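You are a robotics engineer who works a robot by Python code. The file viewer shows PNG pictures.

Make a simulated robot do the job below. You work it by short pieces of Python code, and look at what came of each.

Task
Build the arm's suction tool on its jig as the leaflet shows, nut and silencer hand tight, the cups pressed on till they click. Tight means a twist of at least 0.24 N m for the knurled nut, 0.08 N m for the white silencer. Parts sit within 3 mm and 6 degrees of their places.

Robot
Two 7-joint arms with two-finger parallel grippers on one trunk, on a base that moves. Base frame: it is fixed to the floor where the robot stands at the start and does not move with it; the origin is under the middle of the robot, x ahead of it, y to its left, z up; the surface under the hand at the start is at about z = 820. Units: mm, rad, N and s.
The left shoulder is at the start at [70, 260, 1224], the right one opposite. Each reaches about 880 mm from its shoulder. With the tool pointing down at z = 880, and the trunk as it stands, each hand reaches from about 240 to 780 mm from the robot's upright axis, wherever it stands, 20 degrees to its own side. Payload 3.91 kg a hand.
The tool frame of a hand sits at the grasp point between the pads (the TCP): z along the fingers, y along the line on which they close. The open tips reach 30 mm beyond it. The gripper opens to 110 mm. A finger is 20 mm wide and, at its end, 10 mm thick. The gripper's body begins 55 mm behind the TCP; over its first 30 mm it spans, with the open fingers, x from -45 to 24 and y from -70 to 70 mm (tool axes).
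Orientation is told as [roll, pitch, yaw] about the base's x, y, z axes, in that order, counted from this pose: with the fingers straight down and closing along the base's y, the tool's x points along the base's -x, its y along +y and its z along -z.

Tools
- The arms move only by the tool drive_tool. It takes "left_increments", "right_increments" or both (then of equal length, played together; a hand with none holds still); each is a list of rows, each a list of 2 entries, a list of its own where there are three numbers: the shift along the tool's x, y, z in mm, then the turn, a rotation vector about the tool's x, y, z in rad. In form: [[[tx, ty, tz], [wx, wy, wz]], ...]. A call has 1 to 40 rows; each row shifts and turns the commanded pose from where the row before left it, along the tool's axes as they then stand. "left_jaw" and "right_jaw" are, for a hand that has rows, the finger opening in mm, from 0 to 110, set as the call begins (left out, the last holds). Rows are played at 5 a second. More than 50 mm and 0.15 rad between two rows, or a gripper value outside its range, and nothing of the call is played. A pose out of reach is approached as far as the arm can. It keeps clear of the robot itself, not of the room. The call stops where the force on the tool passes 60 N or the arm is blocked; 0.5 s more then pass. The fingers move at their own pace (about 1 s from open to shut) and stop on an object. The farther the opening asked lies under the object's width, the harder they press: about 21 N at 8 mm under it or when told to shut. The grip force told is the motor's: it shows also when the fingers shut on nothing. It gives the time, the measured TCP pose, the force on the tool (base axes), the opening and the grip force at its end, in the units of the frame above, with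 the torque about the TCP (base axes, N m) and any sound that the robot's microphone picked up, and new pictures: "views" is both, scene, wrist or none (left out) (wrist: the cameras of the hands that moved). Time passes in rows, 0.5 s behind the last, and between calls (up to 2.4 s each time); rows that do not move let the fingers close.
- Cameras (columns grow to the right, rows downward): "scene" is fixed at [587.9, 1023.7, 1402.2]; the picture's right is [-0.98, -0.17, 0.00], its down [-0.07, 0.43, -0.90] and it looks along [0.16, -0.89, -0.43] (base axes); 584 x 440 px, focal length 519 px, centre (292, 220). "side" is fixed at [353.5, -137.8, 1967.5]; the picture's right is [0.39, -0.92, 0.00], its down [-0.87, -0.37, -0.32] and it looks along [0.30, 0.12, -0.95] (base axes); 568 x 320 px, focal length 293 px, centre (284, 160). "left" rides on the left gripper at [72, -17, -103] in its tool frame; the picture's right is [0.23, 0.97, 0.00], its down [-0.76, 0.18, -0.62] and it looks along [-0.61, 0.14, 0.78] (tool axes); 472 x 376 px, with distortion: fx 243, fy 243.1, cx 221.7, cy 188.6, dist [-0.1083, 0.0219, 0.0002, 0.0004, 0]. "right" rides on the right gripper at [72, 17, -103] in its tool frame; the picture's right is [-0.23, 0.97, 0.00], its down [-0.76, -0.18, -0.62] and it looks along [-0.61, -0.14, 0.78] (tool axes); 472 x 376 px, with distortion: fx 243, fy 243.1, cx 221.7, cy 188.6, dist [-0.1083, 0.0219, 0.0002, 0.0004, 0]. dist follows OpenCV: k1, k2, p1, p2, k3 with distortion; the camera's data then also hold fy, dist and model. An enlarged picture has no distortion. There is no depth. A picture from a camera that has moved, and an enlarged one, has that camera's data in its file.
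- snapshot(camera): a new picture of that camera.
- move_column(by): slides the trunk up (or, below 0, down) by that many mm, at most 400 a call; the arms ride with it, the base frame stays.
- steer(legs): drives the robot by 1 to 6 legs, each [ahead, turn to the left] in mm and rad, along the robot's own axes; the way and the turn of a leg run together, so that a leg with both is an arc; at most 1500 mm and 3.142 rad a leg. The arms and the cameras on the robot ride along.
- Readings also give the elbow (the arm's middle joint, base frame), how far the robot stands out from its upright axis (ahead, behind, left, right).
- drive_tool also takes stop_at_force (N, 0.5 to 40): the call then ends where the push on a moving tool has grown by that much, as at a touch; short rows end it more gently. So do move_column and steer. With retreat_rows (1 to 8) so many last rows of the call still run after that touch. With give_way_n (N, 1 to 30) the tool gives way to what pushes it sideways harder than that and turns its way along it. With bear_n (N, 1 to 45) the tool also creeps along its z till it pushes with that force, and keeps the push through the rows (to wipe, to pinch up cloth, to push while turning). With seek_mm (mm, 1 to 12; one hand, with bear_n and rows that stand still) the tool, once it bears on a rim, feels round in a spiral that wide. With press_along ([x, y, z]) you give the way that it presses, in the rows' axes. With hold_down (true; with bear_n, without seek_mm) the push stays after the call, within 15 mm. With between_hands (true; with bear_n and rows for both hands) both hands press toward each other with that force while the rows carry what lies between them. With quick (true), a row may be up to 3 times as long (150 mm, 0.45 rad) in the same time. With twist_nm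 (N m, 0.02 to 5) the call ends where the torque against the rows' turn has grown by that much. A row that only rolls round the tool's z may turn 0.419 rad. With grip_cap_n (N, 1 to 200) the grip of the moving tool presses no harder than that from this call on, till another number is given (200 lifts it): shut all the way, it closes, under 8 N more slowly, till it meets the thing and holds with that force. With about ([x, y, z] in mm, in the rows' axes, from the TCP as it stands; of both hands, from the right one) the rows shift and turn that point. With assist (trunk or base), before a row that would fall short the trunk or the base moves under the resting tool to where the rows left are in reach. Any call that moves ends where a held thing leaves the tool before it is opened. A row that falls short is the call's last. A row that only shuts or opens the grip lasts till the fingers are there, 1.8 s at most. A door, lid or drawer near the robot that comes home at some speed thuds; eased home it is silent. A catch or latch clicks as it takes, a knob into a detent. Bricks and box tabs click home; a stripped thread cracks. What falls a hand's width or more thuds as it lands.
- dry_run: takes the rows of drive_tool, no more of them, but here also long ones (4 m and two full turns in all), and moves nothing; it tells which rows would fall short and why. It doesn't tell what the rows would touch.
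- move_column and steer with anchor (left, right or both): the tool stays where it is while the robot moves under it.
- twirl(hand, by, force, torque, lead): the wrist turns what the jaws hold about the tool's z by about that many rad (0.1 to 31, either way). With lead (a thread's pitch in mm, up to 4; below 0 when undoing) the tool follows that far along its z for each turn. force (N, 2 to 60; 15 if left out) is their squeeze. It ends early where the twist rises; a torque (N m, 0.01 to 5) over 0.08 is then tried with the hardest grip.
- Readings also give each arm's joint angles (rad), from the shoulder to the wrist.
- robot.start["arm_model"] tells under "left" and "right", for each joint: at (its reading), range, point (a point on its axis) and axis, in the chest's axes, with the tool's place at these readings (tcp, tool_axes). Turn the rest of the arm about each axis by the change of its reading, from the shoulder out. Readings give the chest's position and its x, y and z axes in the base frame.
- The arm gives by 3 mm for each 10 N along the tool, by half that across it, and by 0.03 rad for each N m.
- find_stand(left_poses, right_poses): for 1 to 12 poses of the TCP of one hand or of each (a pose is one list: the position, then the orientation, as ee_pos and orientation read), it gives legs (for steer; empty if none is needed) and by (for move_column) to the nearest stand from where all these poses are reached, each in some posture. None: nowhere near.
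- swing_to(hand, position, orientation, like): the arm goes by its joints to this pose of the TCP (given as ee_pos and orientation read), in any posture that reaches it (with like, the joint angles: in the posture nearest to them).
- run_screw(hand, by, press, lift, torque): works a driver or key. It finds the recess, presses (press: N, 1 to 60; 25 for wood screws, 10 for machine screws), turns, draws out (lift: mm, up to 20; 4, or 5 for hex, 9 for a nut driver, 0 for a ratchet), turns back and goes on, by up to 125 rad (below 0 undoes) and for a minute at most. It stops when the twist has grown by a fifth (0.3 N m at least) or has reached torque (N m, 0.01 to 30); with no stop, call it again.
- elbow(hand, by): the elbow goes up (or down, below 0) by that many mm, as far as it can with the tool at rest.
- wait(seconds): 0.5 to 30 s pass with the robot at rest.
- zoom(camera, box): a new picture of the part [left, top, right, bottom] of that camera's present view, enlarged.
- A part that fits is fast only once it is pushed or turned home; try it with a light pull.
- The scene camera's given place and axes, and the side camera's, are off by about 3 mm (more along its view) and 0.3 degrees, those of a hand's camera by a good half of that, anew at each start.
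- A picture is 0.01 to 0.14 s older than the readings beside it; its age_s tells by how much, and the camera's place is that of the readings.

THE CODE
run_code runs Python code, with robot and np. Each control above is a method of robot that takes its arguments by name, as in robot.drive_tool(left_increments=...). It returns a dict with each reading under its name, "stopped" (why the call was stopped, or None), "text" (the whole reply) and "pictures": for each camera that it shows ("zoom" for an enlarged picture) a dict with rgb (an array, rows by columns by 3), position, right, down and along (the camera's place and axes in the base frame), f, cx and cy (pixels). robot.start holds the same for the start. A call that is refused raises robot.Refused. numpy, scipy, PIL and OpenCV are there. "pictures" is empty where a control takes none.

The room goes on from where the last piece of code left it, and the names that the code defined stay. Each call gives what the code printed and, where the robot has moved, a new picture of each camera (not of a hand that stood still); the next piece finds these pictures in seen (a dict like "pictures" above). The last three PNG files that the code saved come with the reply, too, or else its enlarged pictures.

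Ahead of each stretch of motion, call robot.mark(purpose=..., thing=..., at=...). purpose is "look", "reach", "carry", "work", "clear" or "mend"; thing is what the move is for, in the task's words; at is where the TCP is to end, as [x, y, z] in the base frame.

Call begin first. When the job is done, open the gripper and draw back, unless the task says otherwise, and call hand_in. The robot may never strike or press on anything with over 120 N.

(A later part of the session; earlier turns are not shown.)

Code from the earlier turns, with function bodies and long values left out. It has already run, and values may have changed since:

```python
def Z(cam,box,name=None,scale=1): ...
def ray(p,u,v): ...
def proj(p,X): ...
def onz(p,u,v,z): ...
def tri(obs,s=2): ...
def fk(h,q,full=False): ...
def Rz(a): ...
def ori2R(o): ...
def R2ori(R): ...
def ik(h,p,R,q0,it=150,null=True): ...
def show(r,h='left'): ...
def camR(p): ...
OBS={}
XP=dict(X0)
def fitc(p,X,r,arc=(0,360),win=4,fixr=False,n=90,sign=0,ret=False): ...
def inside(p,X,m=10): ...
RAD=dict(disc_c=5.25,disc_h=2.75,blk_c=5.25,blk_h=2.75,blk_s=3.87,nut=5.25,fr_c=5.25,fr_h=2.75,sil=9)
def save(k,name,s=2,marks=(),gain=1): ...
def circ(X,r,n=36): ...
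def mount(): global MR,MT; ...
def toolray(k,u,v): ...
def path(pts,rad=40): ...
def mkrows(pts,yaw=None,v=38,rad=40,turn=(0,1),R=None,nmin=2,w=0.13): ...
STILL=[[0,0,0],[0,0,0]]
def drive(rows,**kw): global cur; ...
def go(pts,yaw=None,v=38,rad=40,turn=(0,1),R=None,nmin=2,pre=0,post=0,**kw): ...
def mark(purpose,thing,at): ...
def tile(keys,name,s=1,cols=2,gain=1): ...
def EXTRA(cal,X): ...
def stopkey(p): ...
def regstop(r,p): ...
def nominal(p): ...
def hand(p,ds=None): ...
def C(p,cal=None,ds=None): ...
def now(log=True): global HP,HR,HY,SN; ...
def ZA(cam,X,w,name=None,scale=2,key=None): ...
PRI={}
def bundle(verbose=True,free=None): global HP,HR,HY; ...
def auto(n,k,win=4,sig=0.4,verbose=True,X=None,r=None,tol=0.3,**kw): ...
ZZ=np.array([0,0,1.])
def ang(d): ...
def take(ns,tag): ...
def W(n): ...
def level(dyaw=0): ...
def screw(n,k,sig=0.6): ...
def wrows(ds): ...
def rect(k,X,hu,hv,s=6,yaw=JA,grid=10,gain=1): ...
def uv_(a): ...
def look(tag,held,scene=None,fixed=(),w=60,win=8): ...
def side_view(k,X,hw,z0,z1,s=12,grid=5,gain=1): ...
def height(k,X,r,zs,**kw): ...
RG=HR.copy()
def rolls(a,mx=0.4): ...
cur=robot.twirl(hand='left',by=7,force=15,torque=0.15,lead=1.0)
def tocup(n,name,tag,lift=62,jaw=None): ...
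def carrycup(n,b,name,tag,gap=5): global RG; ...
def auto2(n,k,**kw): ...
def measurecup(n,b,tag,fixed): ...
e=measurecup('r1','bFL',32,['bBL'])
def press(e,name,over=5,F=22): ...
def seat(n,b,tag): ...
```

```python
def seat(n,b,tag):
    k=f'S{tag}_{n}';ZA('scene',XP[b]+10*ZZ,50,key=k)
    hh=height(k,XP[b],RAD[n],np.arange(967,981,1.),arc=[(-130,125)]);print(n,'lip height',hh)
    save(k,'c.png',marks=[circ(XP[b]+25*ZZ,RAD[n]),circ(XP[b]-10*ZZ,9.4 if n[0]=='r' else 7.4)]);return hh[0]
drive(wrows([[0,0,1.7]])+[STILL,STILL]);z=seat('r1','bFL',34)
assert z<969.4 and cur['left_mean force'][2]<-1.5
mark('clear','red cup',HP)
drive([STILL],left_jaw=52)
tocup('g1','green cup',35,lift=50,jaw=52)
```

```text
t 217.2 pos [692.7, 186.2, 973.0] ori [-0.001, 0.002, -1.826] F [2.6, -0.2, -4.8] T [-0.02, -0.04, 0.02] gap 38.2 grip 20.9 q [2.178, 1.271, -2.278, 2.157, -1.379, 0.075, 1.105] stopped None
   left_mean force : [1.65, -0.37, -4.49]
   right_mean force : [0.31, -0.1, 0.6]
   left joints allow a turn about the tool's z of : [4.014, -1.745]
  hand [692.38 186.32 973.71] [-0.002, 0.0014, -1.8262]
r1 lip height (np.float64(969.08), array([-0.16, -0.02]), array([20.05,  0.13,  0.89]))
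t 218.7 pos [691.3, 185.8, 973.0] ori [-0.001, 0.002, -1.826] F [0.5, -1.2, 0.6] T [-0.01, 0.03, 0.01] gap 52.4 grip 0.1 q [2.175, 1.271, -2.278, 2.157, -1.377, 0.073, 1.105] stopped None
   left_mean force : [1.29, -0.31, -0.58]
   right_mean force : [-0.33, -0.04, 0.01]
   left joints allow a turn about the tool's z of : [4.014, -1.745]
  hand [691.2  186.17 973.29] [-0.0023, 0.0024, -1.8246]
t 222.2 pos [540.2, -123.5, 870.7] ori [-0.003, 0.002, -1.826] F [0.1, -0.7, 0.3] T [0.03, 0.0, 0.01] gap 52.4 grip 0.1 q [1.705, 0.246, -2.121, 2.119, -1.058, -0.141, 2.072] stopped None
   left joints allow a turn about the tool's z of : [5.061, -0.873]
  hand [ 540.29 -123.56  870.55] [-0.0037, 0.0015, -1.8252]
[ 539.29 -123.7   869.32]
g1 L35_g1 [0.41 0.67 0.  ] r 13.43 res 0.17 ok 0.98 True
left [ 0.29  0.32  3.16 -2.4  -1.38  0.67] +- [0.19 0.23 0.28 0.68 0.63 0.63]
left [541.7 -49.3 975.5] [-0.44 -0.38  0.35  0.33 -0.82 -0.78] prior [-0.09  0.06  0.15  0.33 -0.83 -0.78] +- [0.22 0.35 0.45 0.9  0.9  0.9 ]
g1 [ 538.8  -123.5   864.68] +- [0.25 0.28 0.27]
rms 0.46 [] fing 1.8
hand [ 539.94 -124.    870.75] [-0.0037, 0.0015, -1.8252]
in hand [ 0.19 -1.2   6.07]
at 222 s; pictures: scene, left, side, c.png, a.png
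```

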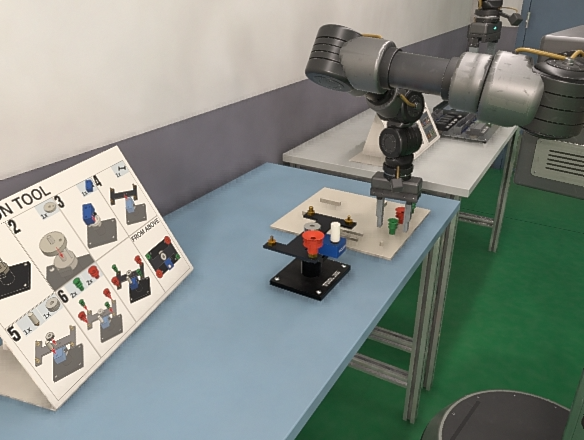

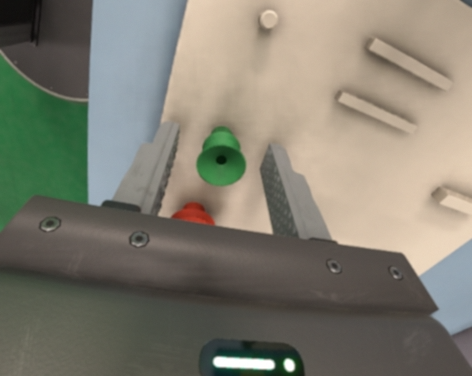

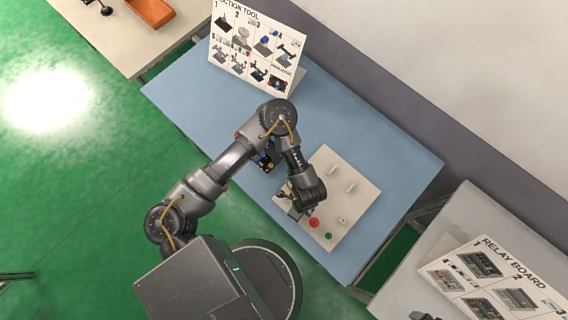

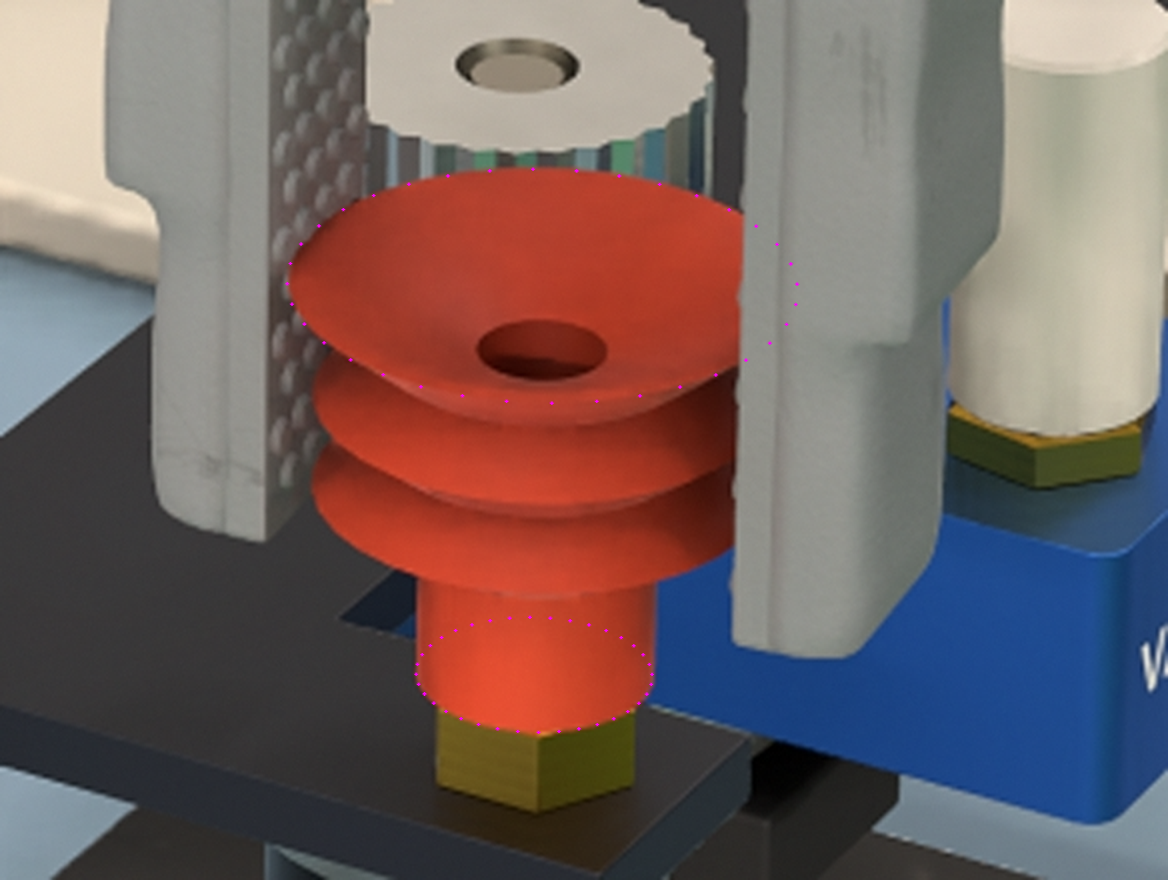

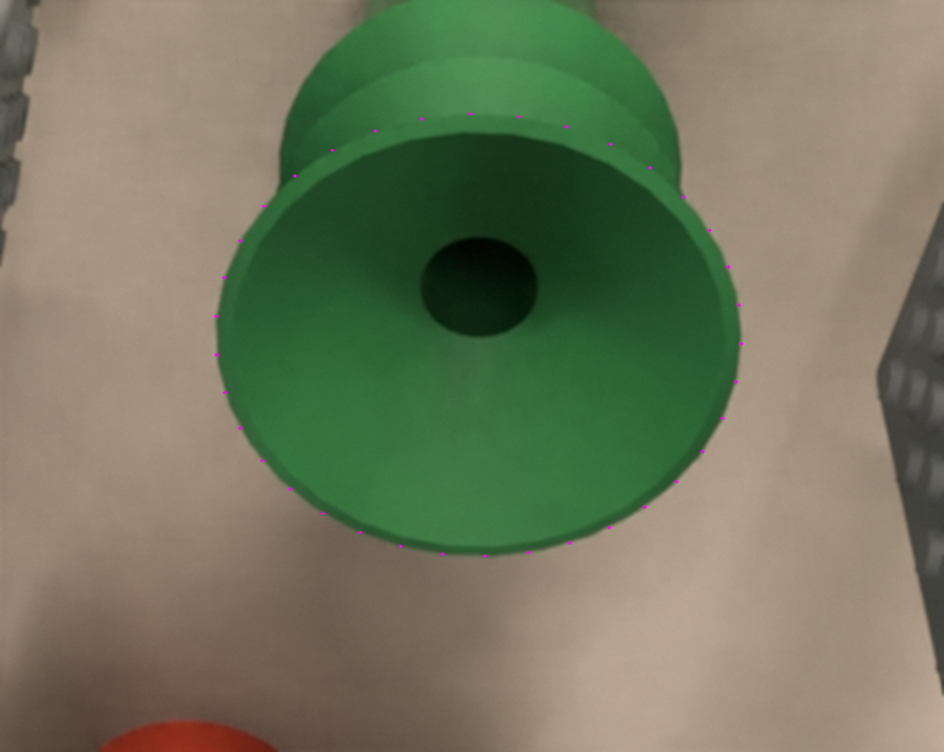

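```python
def carrycup(n,b,name,tag,gap=5):
    global RG
    q=HR.T@(XP[n]-HP)
    drive([[[float(q[0]*0.6),float((q[1]+0.55)*0.8),0.01],[0,0,0]],STILL,STILL],left_jaw=24 if n[0]=='r' else 12)
    assert cur['left_finger_gap']>(30 if n[0]=='r' else 17)
    take([n],'');XP['h_'+n][1]=-0.55;RG=HR.copy()
    T=XP[b]+(35+gap)*ZZ-RG@XP['h_'+n]
    mark('carry',name,T)
    go([HP+[0,0,158],T+[0,0,38],T],R=RG,rad=[70,32],post=1);print(T)
XP['cFL']=XP['bFL']+25*ZZ;RAD['cFL']=20
carrycup('g1','bBL','green cup',36)
e=measurecup('g1','bBL',36,[])
```

```text
t 223.3 pos [538.1, -122.7, 871.2] ori [0.001, -0.005, -1.826] F [0.1, 0.3, 0.7] T [0.0, 0.01, 0.02] gap 25.2 grip 20.7 q [1.705, 0.253, -2.121, 2.128, -1.054, -0.154, 2.072] stopped None
   left_mean force : [-0.02, -0.04, -0.02]
   right_mean force : [-0.16, 0.93, 0.08]
   left joints allow a turn about the tool's z of : [5.061, -0.873]
  hand [ 539.36 -123.1   871.04] [0.0008, -0.0047, -1.8248]
t 227.2 pos [776.9, 156.9, 993.7] ori [0.002, 0.0, -1.827] F [0.7, 0.1, 0.5] T [0.01, -0.02, 0.04] gap 25.2 grip 21.0 q [2.138, 1.07, -2.306, 1.796, -1.293, 0.204, 0.929] stopped None
   left joints allow a turn about the tool's z of : [3.84, -2.094]
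  hand [778.   156.8  992.75] [0.0017, -0.0002, -1.8259]
[776.95 157.   990.37]
j2 L36_j2 no blob
j3 L36_j3 no blob
h_g1 L36_h_g1 [-0.03  0.02  0.  ] [13.47  0.34  0.82] True
h_g1 S36_h_g1 [ 0.71 -1.66 -0.7 ] [13.24  0.37  0.83] True
left [ 0.29  0.31  3.18 -2.39 -1.36  0.66] +- [0.19 0.23 0.27 0.68 0.63 0.63]
left [ 779.9  231.3 1096.7] [-0.85  0.19  0.91  0.11 -0.37 -1.12] prior [-1.1   0.1   0.95  0.11 -0.36 -1.12] +- [0.3  0.57 0.49 0.9  0.9  0.9 ]
bBL [776.27 156.62 944.01] +- [0.23 0.24 0.2 ]
h_g1 [-0.28 -0.62  6.07] +- [0.59 0.23 0.86]
rms 0.46 [] fing 1.8
hand [778.26 156.88 992.7 ] [0.0017, -0.0002, -1.8259]
top [ 1.33  0.14 42.62] bottom [1.4  0.29 7.62]
at 227 s; pictures: scene, left, side, a.png, b.png
```

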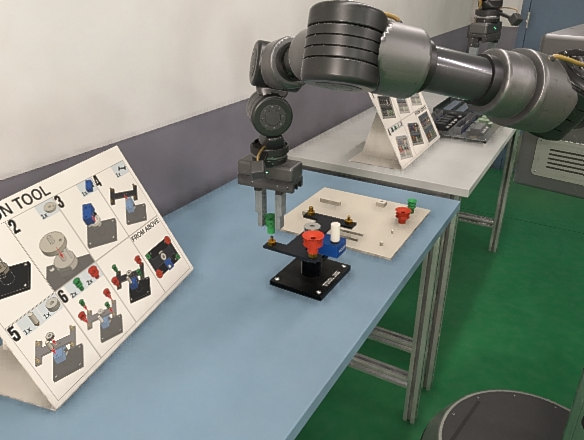

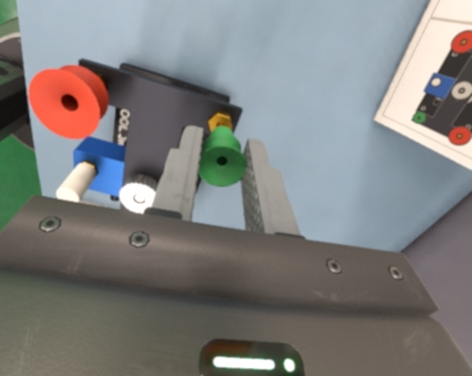

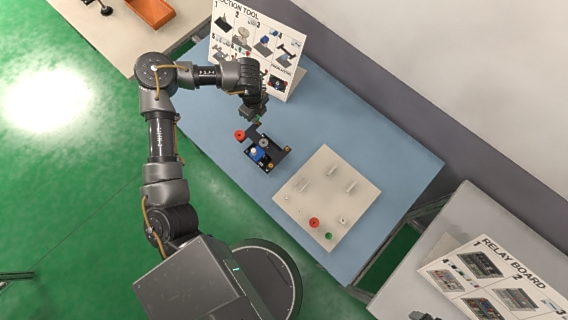

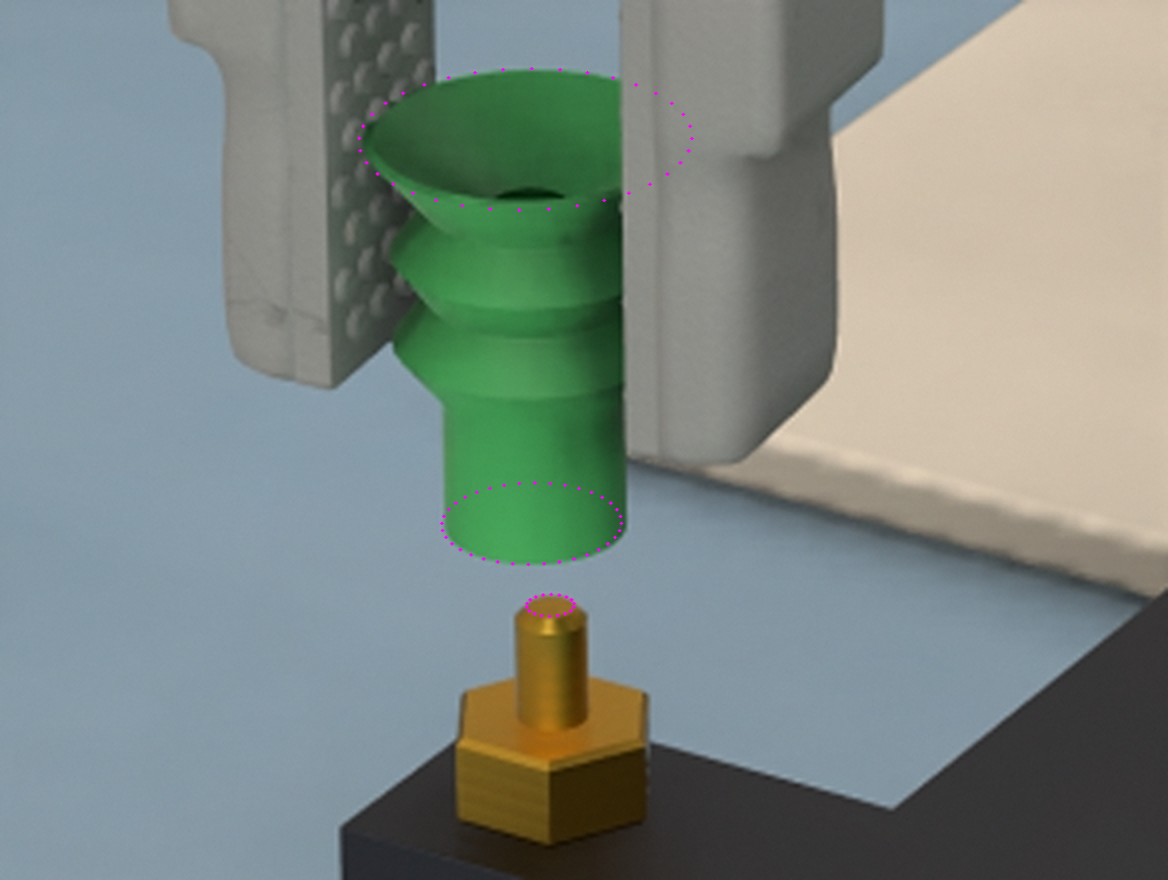

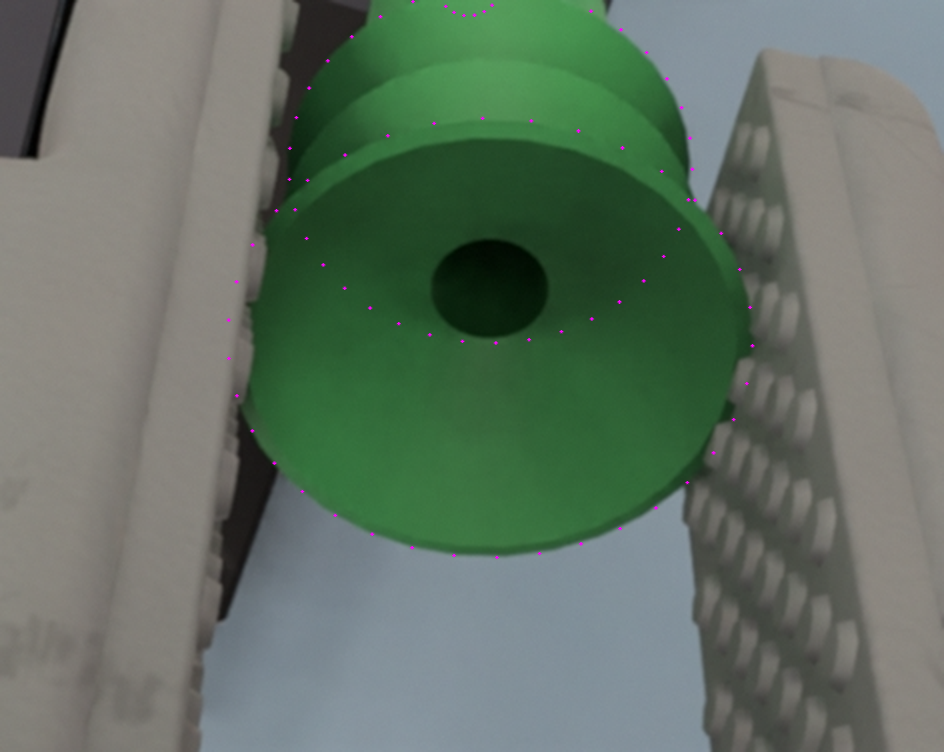

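```python
auto2('cFL','S34_r1',arc=[(-130,125)])
PRI['cFL']=lambda X:(X['cFL']-X['bFL']-25*ZZ)/0.1
e=measurecup('g1','bBL',36,['nutT','cFL'])
ZA('left',XP['bBL']-8*ZZ,60,key='L36_hex')
FA2=ang(XP['bBL']-XP['bFL'])
def hexpts(b,dz=-10.5,r=9.24): return XP[b]+dz*ZZ+r*np.array([[np.cos(t),np.sin(t),0] for t in FA2+np.arange(6)*np.pi/3])
save('L36_hex','c.png',marks=[hexpts('bBL'),hexpts('bBL',-18),circ(XP['bBL']-10*ZZ,3,18),circ(XP['bBL']-e,7.4)])
```

```text
cFL S34_r1 [-0.32  1.11  0.7 ] [20.02  0.12  0.89] True
j2 L36_j2 no blob
j3 L36_j3 no blob
nutT L36_nutT [0.28 0.74 0.7 ] [5.23 0.08 1.  ] True
cFL L36_cFL [-0.06  0.32  0.  ] [19.97  0.12  0.99] True
h_g1 L36_h_g1 [0.02 0.46 0.7 ] [13.34  0.32  0.82] True
h_g1 S36_h_g1 [ 0.35 -1.43 -0.7 ] [13.27  0.39  0.84] True
left [ 0.3   0.35  3.18 -2.28 -1.36  0.54] +- [0.19 0.23 0.27 0.65 0.62 0.61]
left [ 779.9  231.3 1096.7] [-0.82 -0.01  0.9   0.54 -0.15 -0.82] prior [-1.1   0.1   0.95  0.11 -0.36 -1.12] +- [0.21 0.22 0.24 0.85 0.85 0.83]
bBL [776.26 156.65 944.03] +- [0.23 0.23 0.2 ]
h_g1 [-0.39 -0.57  6.22] +- [0.29 0.18 0.37]
rms 0.46 [] fing 1.9
hand [778.29 156.69 992.69] [0.0014, 0.0002, -1.8256]
top [ 1.39 -0.19 42.44] bottom [ 1.45 -0.03  7.44]
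at 227 s; pictures: a.png, b.png, c.png
```

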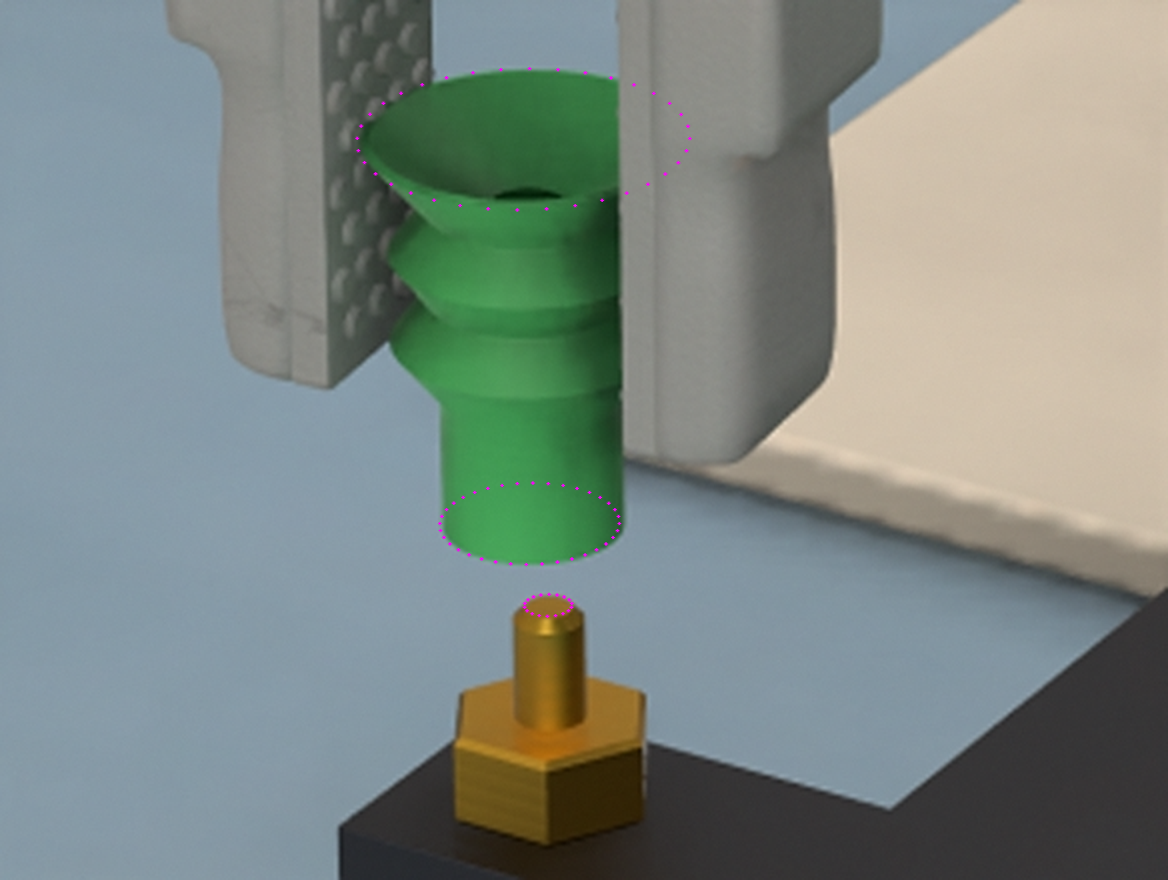

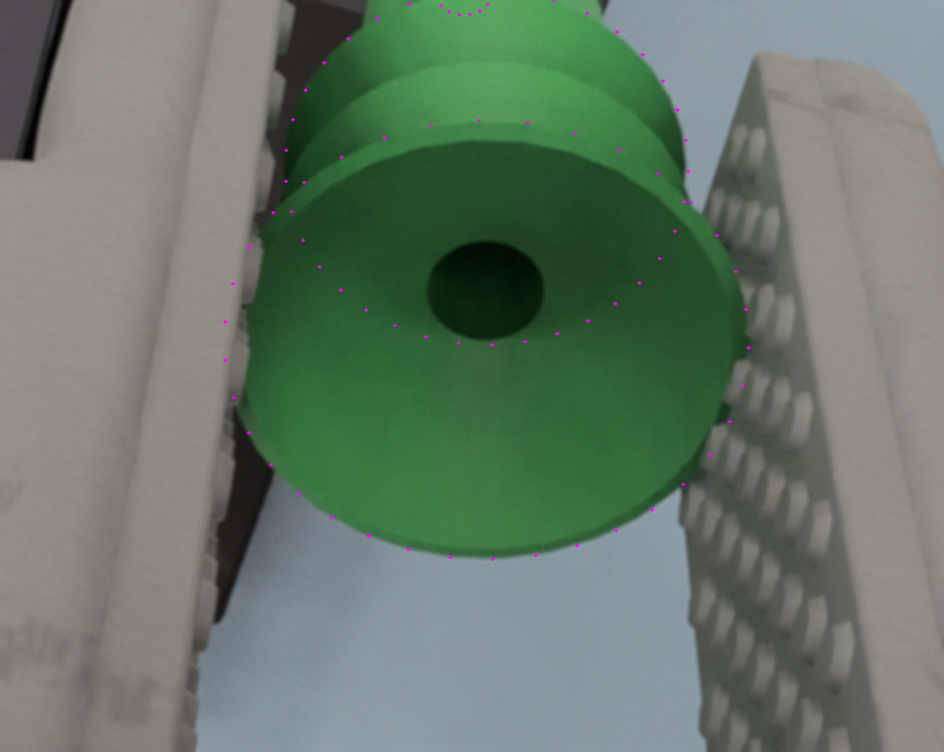

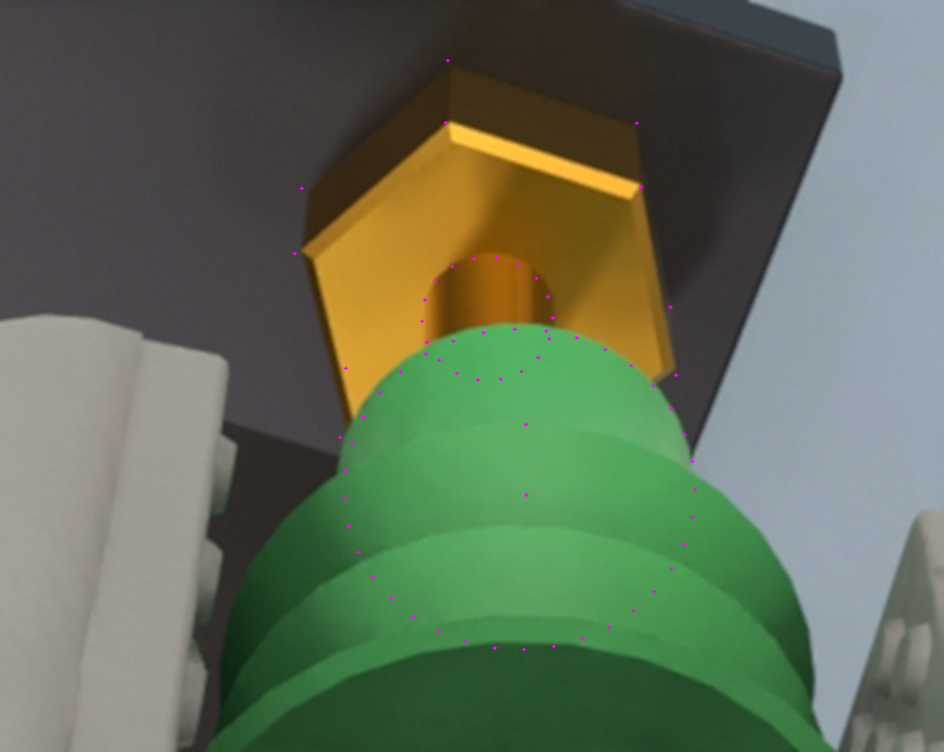

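```python
press(e+[0.2,0.1,0],'green cup');seat('g1','bBL',37)
```

```text
t 229.7 pos [776.9, 155.8, 975.6] ori [0.004, 0.0, -1.826] F [2.7, 6.3, 15.2] T [0.02, 0.01, -0.04] gap 25.2 grip 20.6 q [2.091, 1.073, -2.302, 1.796, -1.258, 0.171, 0.934] stopped None
   left joints allow a turn about the tool's z of : [3.84, -2.094]
   heard : snap
  hand [777.21 156.18 974.83] [0.0043, 0.0011, -1.8253]
g1 lip height (np.float64(969.02), array([0.04, 0.01]), array([13.4 ,  0.29,  0.86]))
at 230 s; pictures: scene, left, side, c.png
```

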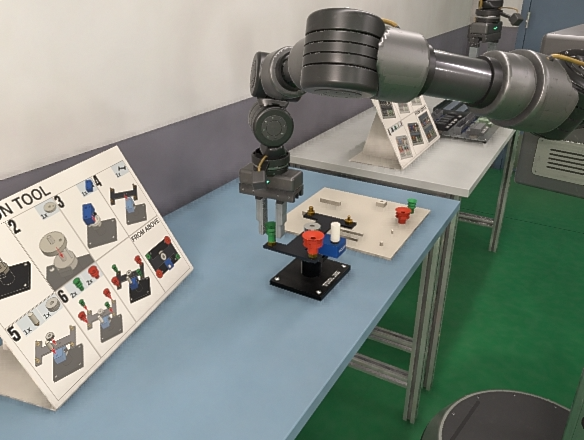

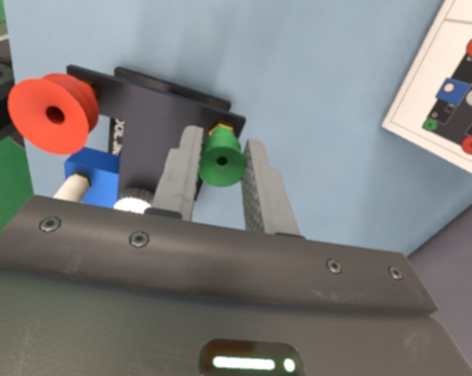

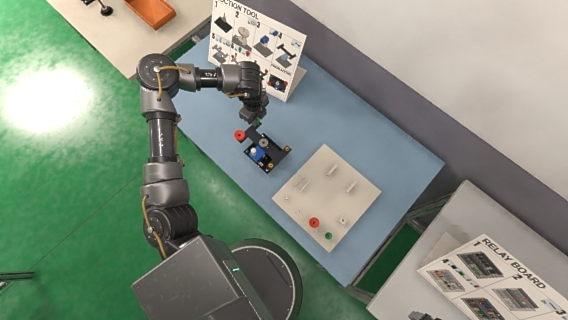

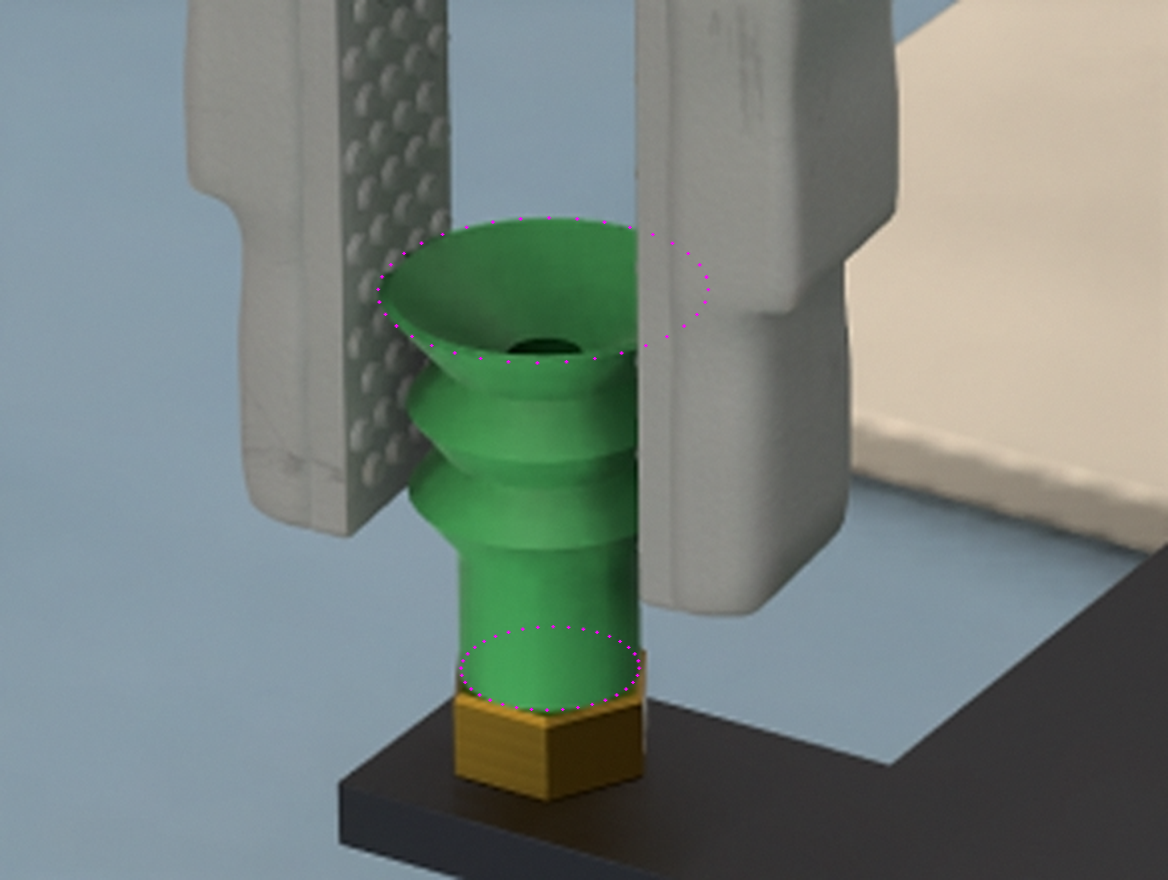

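```python
def pull(n,b,name,tag):
    F=np.array(cur['left_wrist_force']);d=0.3*F[2]+3.0
    mark('work',name,HP+[0,0,0.5])
    drive(wrows([[F[0]*.1,F[1]*.1,d*.55],[0,0,d*.45]])+[STILL,STILL]);z=seat(n,b,tag)
    assert z<969.5 and cur['left_mean force'][2]<-1.5
    mark('clear',name,HP)
    drive([STILL],left_jaw=52 if n[0]=='r' else 42)
pull('g1','bBL','green cup',38)
tocup('r2','red cup',39,lift=52)
```

```text
t 230.6 pos [777.0, 155.8, 975.6] ori [0.003, -0.001, -1.826] F [-1.5, -0.5, -5.9] T [-0.04, -0.06, 0.02] gap 25.2 grip 20.8 q [2.094, 1.079, -2.299, 1.803, -1.264, 0.171, 0.935] stopped None
   left_mean force : [-1.62, -0.47, -4.4]
   right_mean force : [0.21, -0.72, 0.23]
   left joints allow a turn about the tool's z of : [3.84, -2.094]
  hand [777.31 156.2  974.86] [0.0031, 0.0001, -1.8254]
g1 lip height (np.float64(969.02), array([0.02, 0.  ]), array([13.48,  0.21,  0.76]))
t 231.6 pos [777.4, 155.8, 975.6] ori [0.003, -0.001, -1.826] F [-0.4, 1.2, -0.5] T [0.01, 0.01, 0.0] gap 42.3 grip 0.0 q [2.093, 1.077, -2.299, 1.799, -1.264, 0.171, 0.934] stopped None
   left_mean force : [-0.74, 0.23, -0.48]
   right_mean force : [0.16, -0.24, 0.06]
   left joints allow a turn about the tool's z of : [3.84, -2.094]
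  hand [777.61 155.68 975.02] [0.0033, -0.0001, -1.8257]
t 235.8 pos [511.6, -187.9, 872.8] ori [-0.004, -0.001, -1.835] F [0.5, 0.3, 0.5] T [0.02, 0.01, 0.03] gap 56.5 grip 0.0 q [1.686, 0.075, -2.072, 1.97, -1.07, -0.075, 2.112] stopped None
   left joints allow a turn about the tool's z of : [5.236, -0.873]
  hand [ 512.26 -187.98  871.88] [-0.0034, 0.0004, -1.8342]
[ 514.92 -188.87  869.46]
r2 L39_r2 [-0.87  0.    0.  ] r 19.91 res 0.12 ok 0.97 True
left [ 0.32  0.36  3.13 -2.26 -1.48  0.65] +- [0.19 0.23 0.27 0.65 0.61 0.6 ]
left [ 514.7 -113.8  976.1] [ 0.09  0.07  0.92 -1.23  0.99 -0.85] prior [-0.66  0.08  0.92 -1.23  1.   -0.85] +- [0.24 0.36 0.45 0.9  0.9  0.9 ]
r2 [ 514.28 -188.72  864.88] +- [0.27 0.31 0.3 ]
rms 0.46 [] fing 1.8
hand [ 513.   -187.98  871.88] [-0.0033, 0.0004, -1.8342]
in hand [-0.39  1.45  7.  ]
at 236 s; pictures: scene, left, side, c.png, a.png
```

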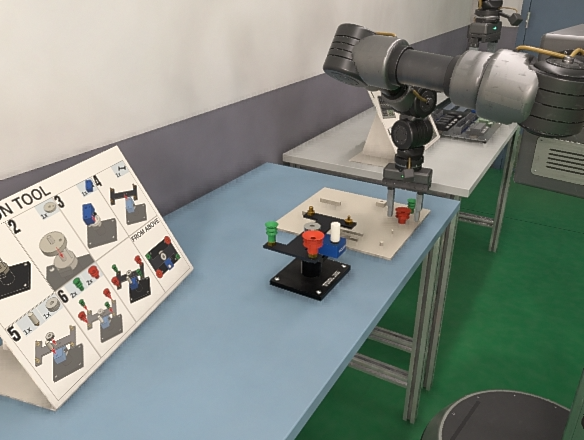

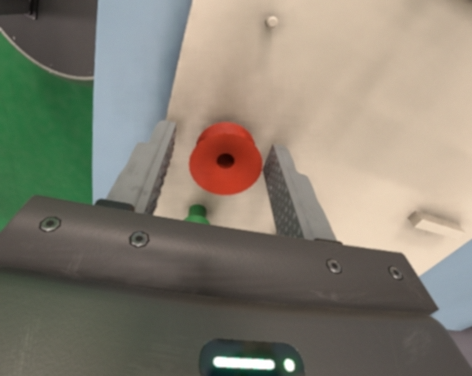

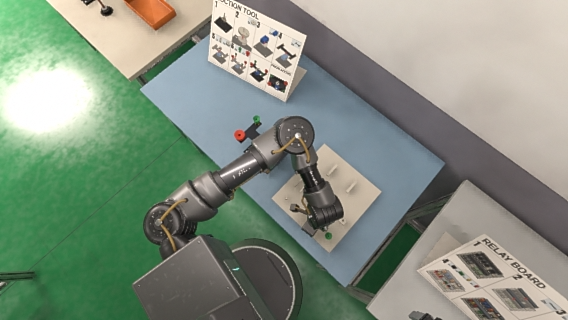

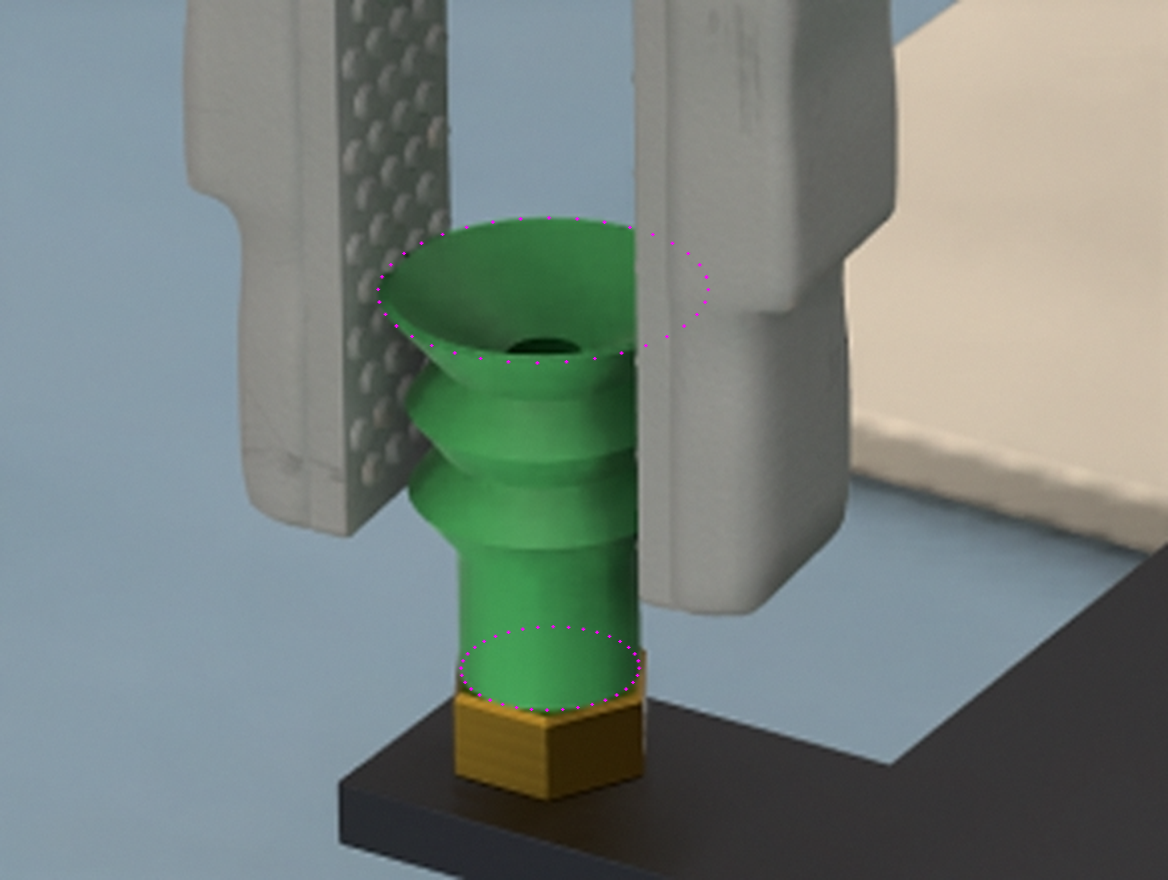

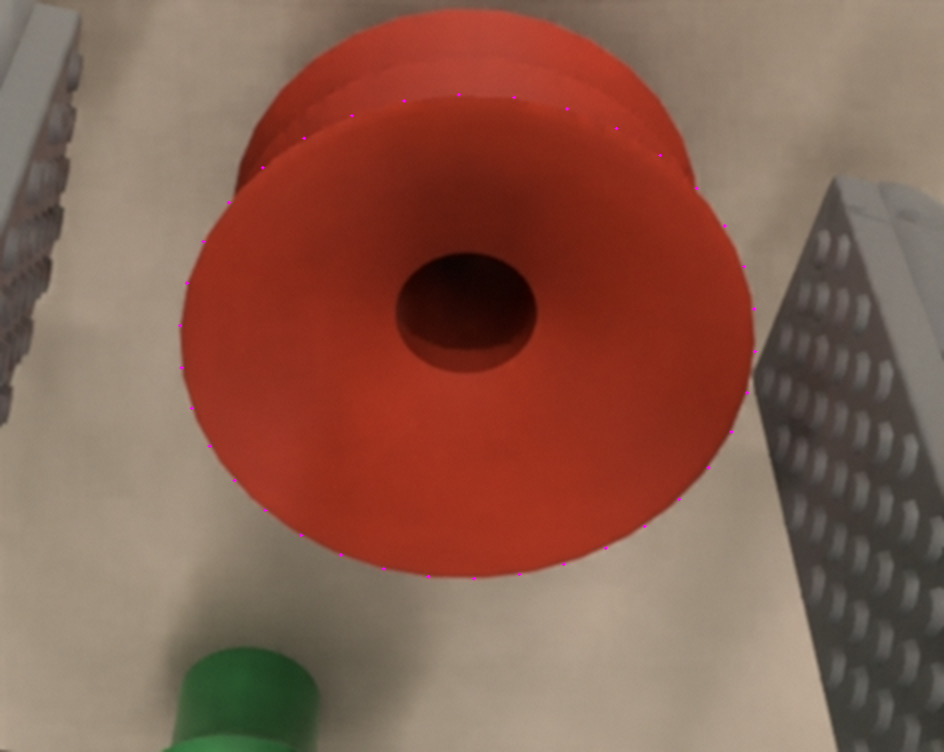

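```python
PRI['bBR']=lambda X:(X['bBR']-(X['bFR']+X['bBL']-X['bFL']))/0.1
def carrycup(n,b,name,tag,gap=5,pre=False,up=140):
    global RG
    q=HR.T@(XP[n]-HP);row=[[float(q[0]*0.6),float((q[1]+0.55)*0.85),0.01],[0,0,0]];jaw=24 if n[0]=='r' else 12
    if pre:
        drive([row],left_jaw=jaw+23);drive([STILL],left_jaw=jaw)
    else: drive([row,STILL,STILL],left_jaw=jaw)
    assert cur['left_finger_gap']>(30 if n[0]=='r' else 17)
    take([n],'');XP['h_'+n][1]=-0.55;RG=HR.copy()
    T=XP[b]+(35+gap)*ZZ-RG@XP['h_'+n]
    mark('carry',name,T)
    go([HP+[0,0,up],T+[0,0,up-118],T],R=RG,rad=[70,20],post=1);print(T)
bundle(['bBR'])
carrycup('r2','bBR','red cup',40,pre=True)
e=measurecup('r2','bBR',40,['nutT','bFR'])
ZA('left',XP['bBR']-8*ZZ,60,key='L40_hex');save('L40_hex','c.png',marks=[hexpts('bBR',r=9.1),hexpts('bBR',-18,r=9.1)])
```

```text
left [ 0.32  0.36  3.13 -2.22 -1.45  0.65] +- [0.19 0.23 0.27 0.65 0.61 0.6 ]
left [ 514.7 -113.8  976.1] [ 0.08  0.07  0.92 -1.23  0.99 -0.85] prior [-0.66  0.08  0.92 -1.23  1.   -0.85] +- [0.24 0.36 0.45 0.9  0.9  0.9 ]
bBR [721.02   6.53 944.02] +- [0.2  0.24 0.19]
rms 0.46 [] fing 1.8
hand [ 513.   -187.98  871.88] [-0.0033, 0.0004, -1.8342]
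t 236.5 pos [514.0, -190.1, 872.2] ori [-0.004, -0.001, -1.835] F [0.4, -0.2, -0.4] T [0.0, -0.02, 0.0] gap 47.1 grip 0.1 q [1.688, 0.075, -2.072, 1.965, -1.07, -0.072, 2.105] stopped None
   left joints allow a turn about the tool's z of : [5.236, -0.873]
  hand [ 514.85 -189.63  871.73] [-0.0033, 0.0004, -1.8343]
t 237.3 pos [514.4, -187.8, 873.1] ori [-0.004, -0.001, -1.835] F [0.2, -0.5, 0.4] T [-0.02, 0.0, -0.02] gap 38.3 grip 20.4 q [1.688, 0.077, -2.072, 1.967, -1.07, -0.072, 2.105] stopped None
   left_mean force : [0.4, -0.19, 0.35]
   right_mean force : [0.14, -0.02, -0.02]
   left joints allow a turn about the tool's z of : [5.236, -0.873]
  hand [ 514.98 -188.07  872.84] [-0.0037, -0.0005, -1.8338]
t 240.5 pos [720.2, 8.3, 993.1] ori [-0.004, -0.001, -1.835] F [1.2, 0.3, -0.4] T [-0.02, 0.01, -0.02] gap 38.3 grip 21.0 q [2.026, 0.757, -2.176, 1.944, -1.194, 0.206, 1.389] stopped None
   left joints allow a turn about the tool's z of : [4.363, -1.571]
  hand [720.91   7.72 992.47] [-0.0041, -0.0003, -1.8342]
[721.79   7.16 991.99]
j1 L40_j1 no blob
j4 L40_j4 no blob
nutT L40_nutT none
bFR L40_bFR [ 0.68 -0.43  1.4 ] [2.  0.1 1. ] True
h_r2 L40_h_r2 [ 0.11 -0.59 -1.4 ] [20.33  0.21  0.89] True
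h_r2 S40_h_r2 [0.4  1.06 0.7 ] [19.97  0.27  0.95] True
left [ 0.31  0.35  3.1  -2.26 -1.47  0.69] +- [0.19 0.23 0.26 0.65 0.61 0.6 ]
left [ 723.6   81.5 1096.9] [-0.6   1.33  0.61 -0.68  0.13 -0.87] prior [-0.71  0.58  0.63 -0.74  0.09 -0.79] +- [0.19 0.2  0.32 0.9  0.86 0.89]
bBR [721.01   6.48 944.02] +- [0.2  0.24 0.19]
h_r2 [ 0.23 -0.66  6.92] +- [0.35 0.19 0.48]
rms 0.46 [] fing 1.8
hand [721.02   8.47 992.44] [-0.0042, -0.0002, -1.8343]
top [-0.6   2.38 41.49] bottom [-0.61  2.4   6.49]
at 240 s; pictures: scene, left, side, a.png, b.png, c.png
```

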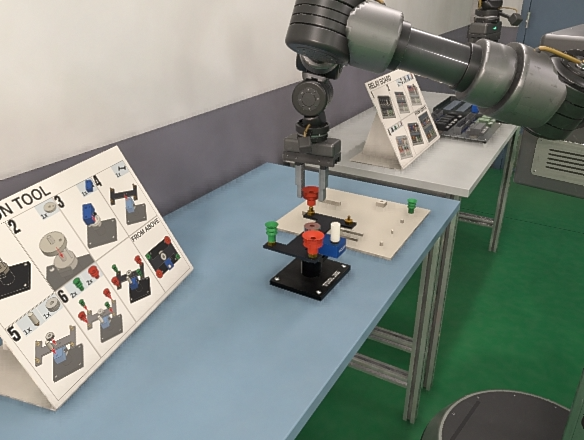

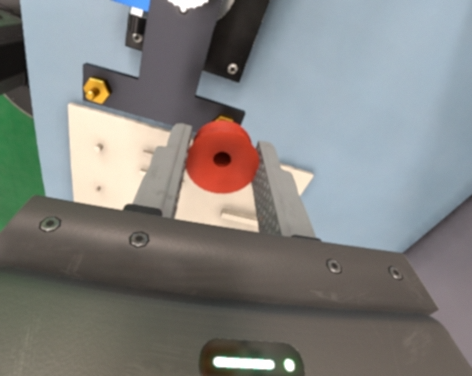

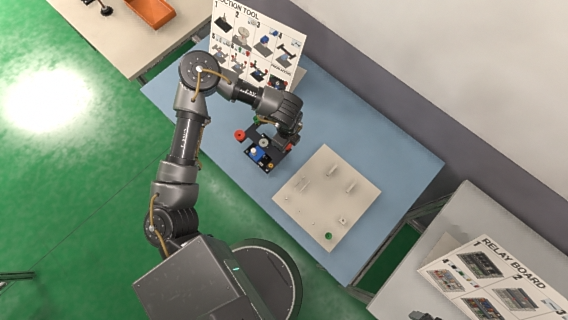

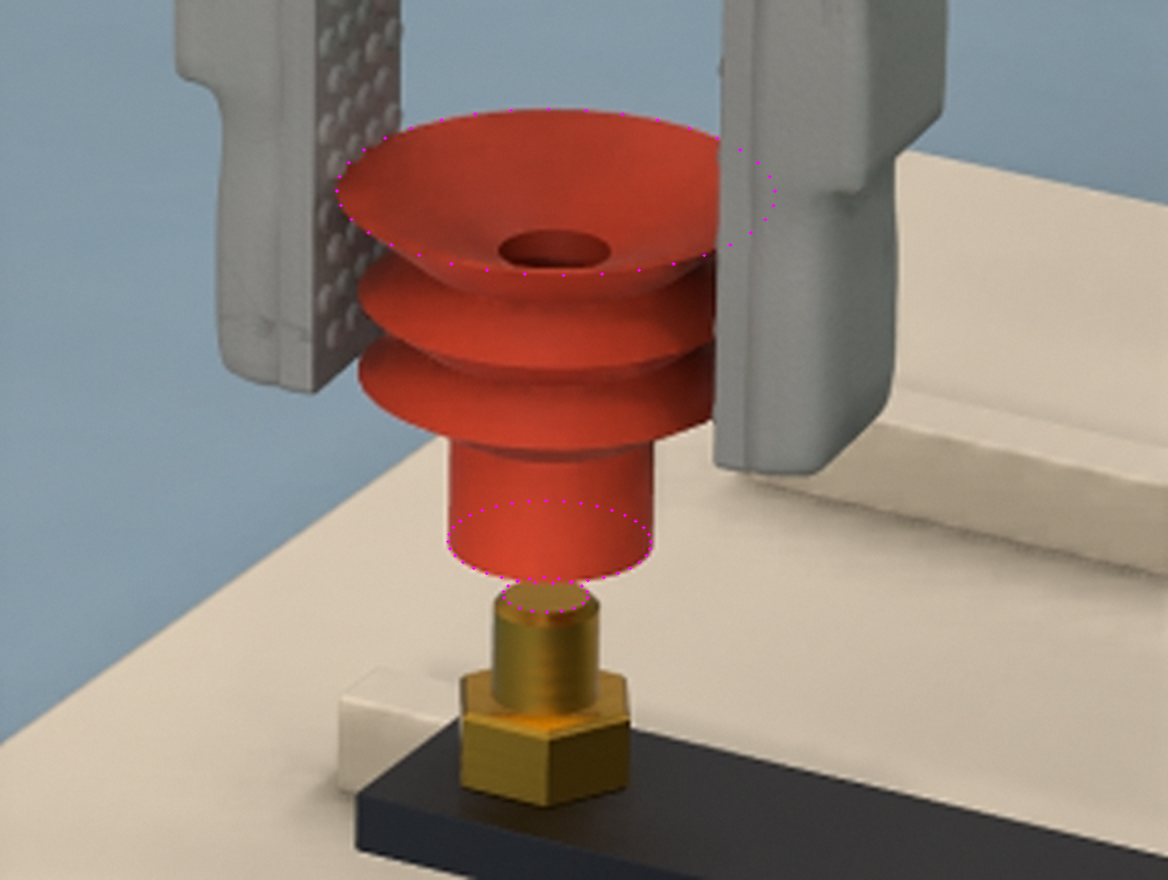

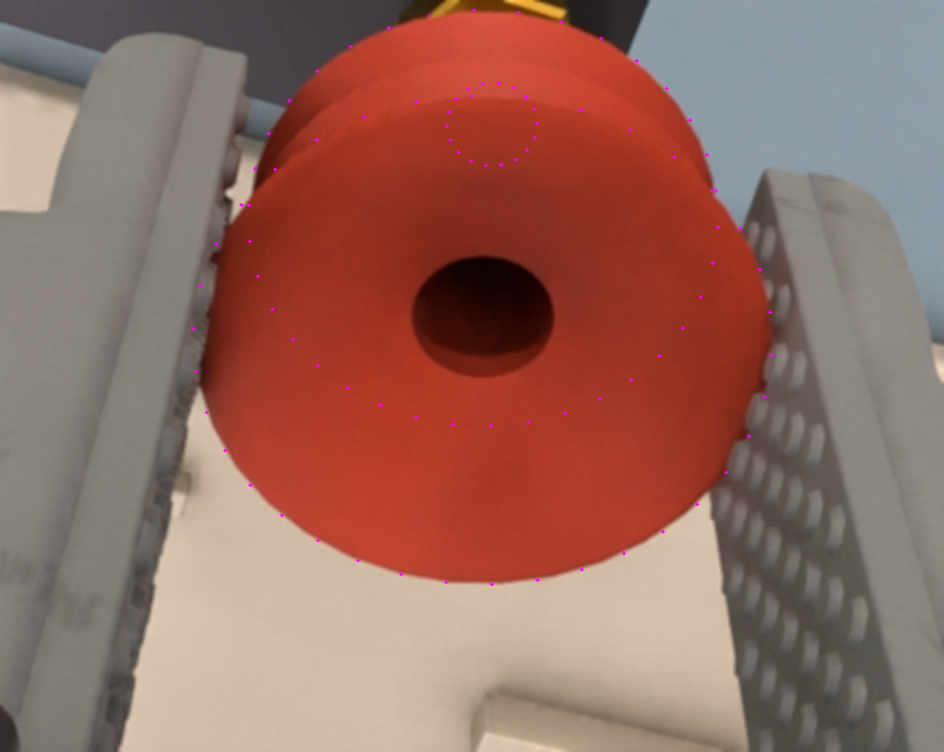

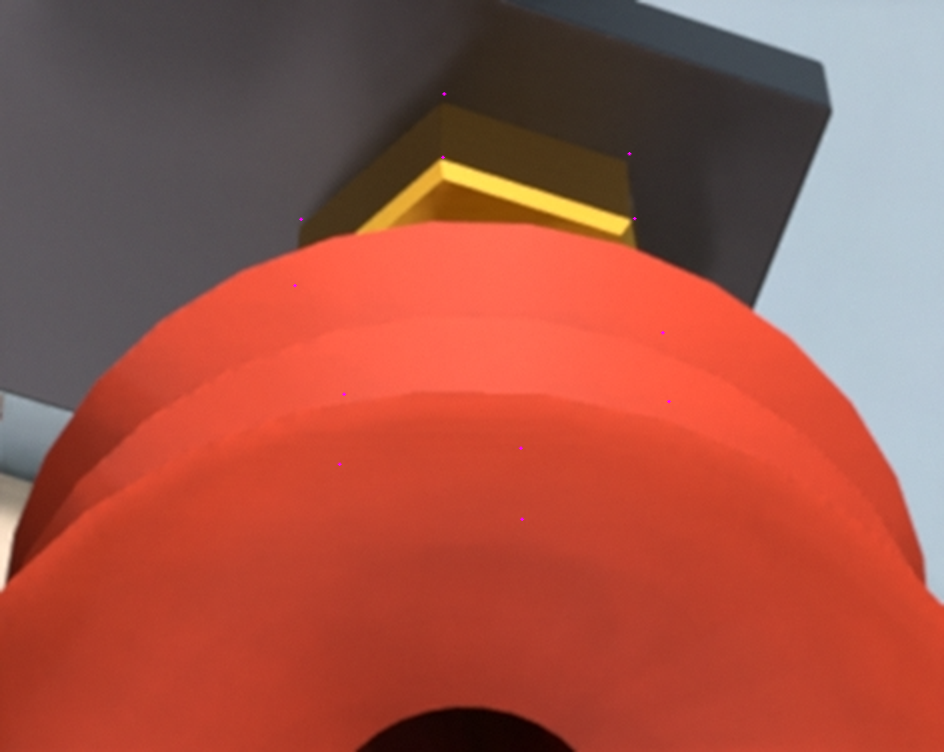

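```python
press(e+[0,0.2,0],'red cup');seat('r2','bBR',41)
```

```text
t 243.0 pos [720.5, 6.7, 976.3] ori [-0.001, -0.001, -1.831] F [0.8, 5.5, 17.7] T [0.05, 0.06, -0.06] gap 38.3 grip 20.6 q [1.983, 0.752, -2.176, 1.929, -1.175, 0.173, 1.384] stopped None
   left joints allow a turn about the tool's z of : [4.363, -1.571]
   heard : snap
  hand [721.49   6.29 976.43] [-0.0012, -0.0001, -1.8311]
r2 lip height (np.float64(969.05), array([-0.12, -0.02]), array([19.95,  0.12,  0.9 ]))
at 243 s; pictures: scene, left, side, c.png
```

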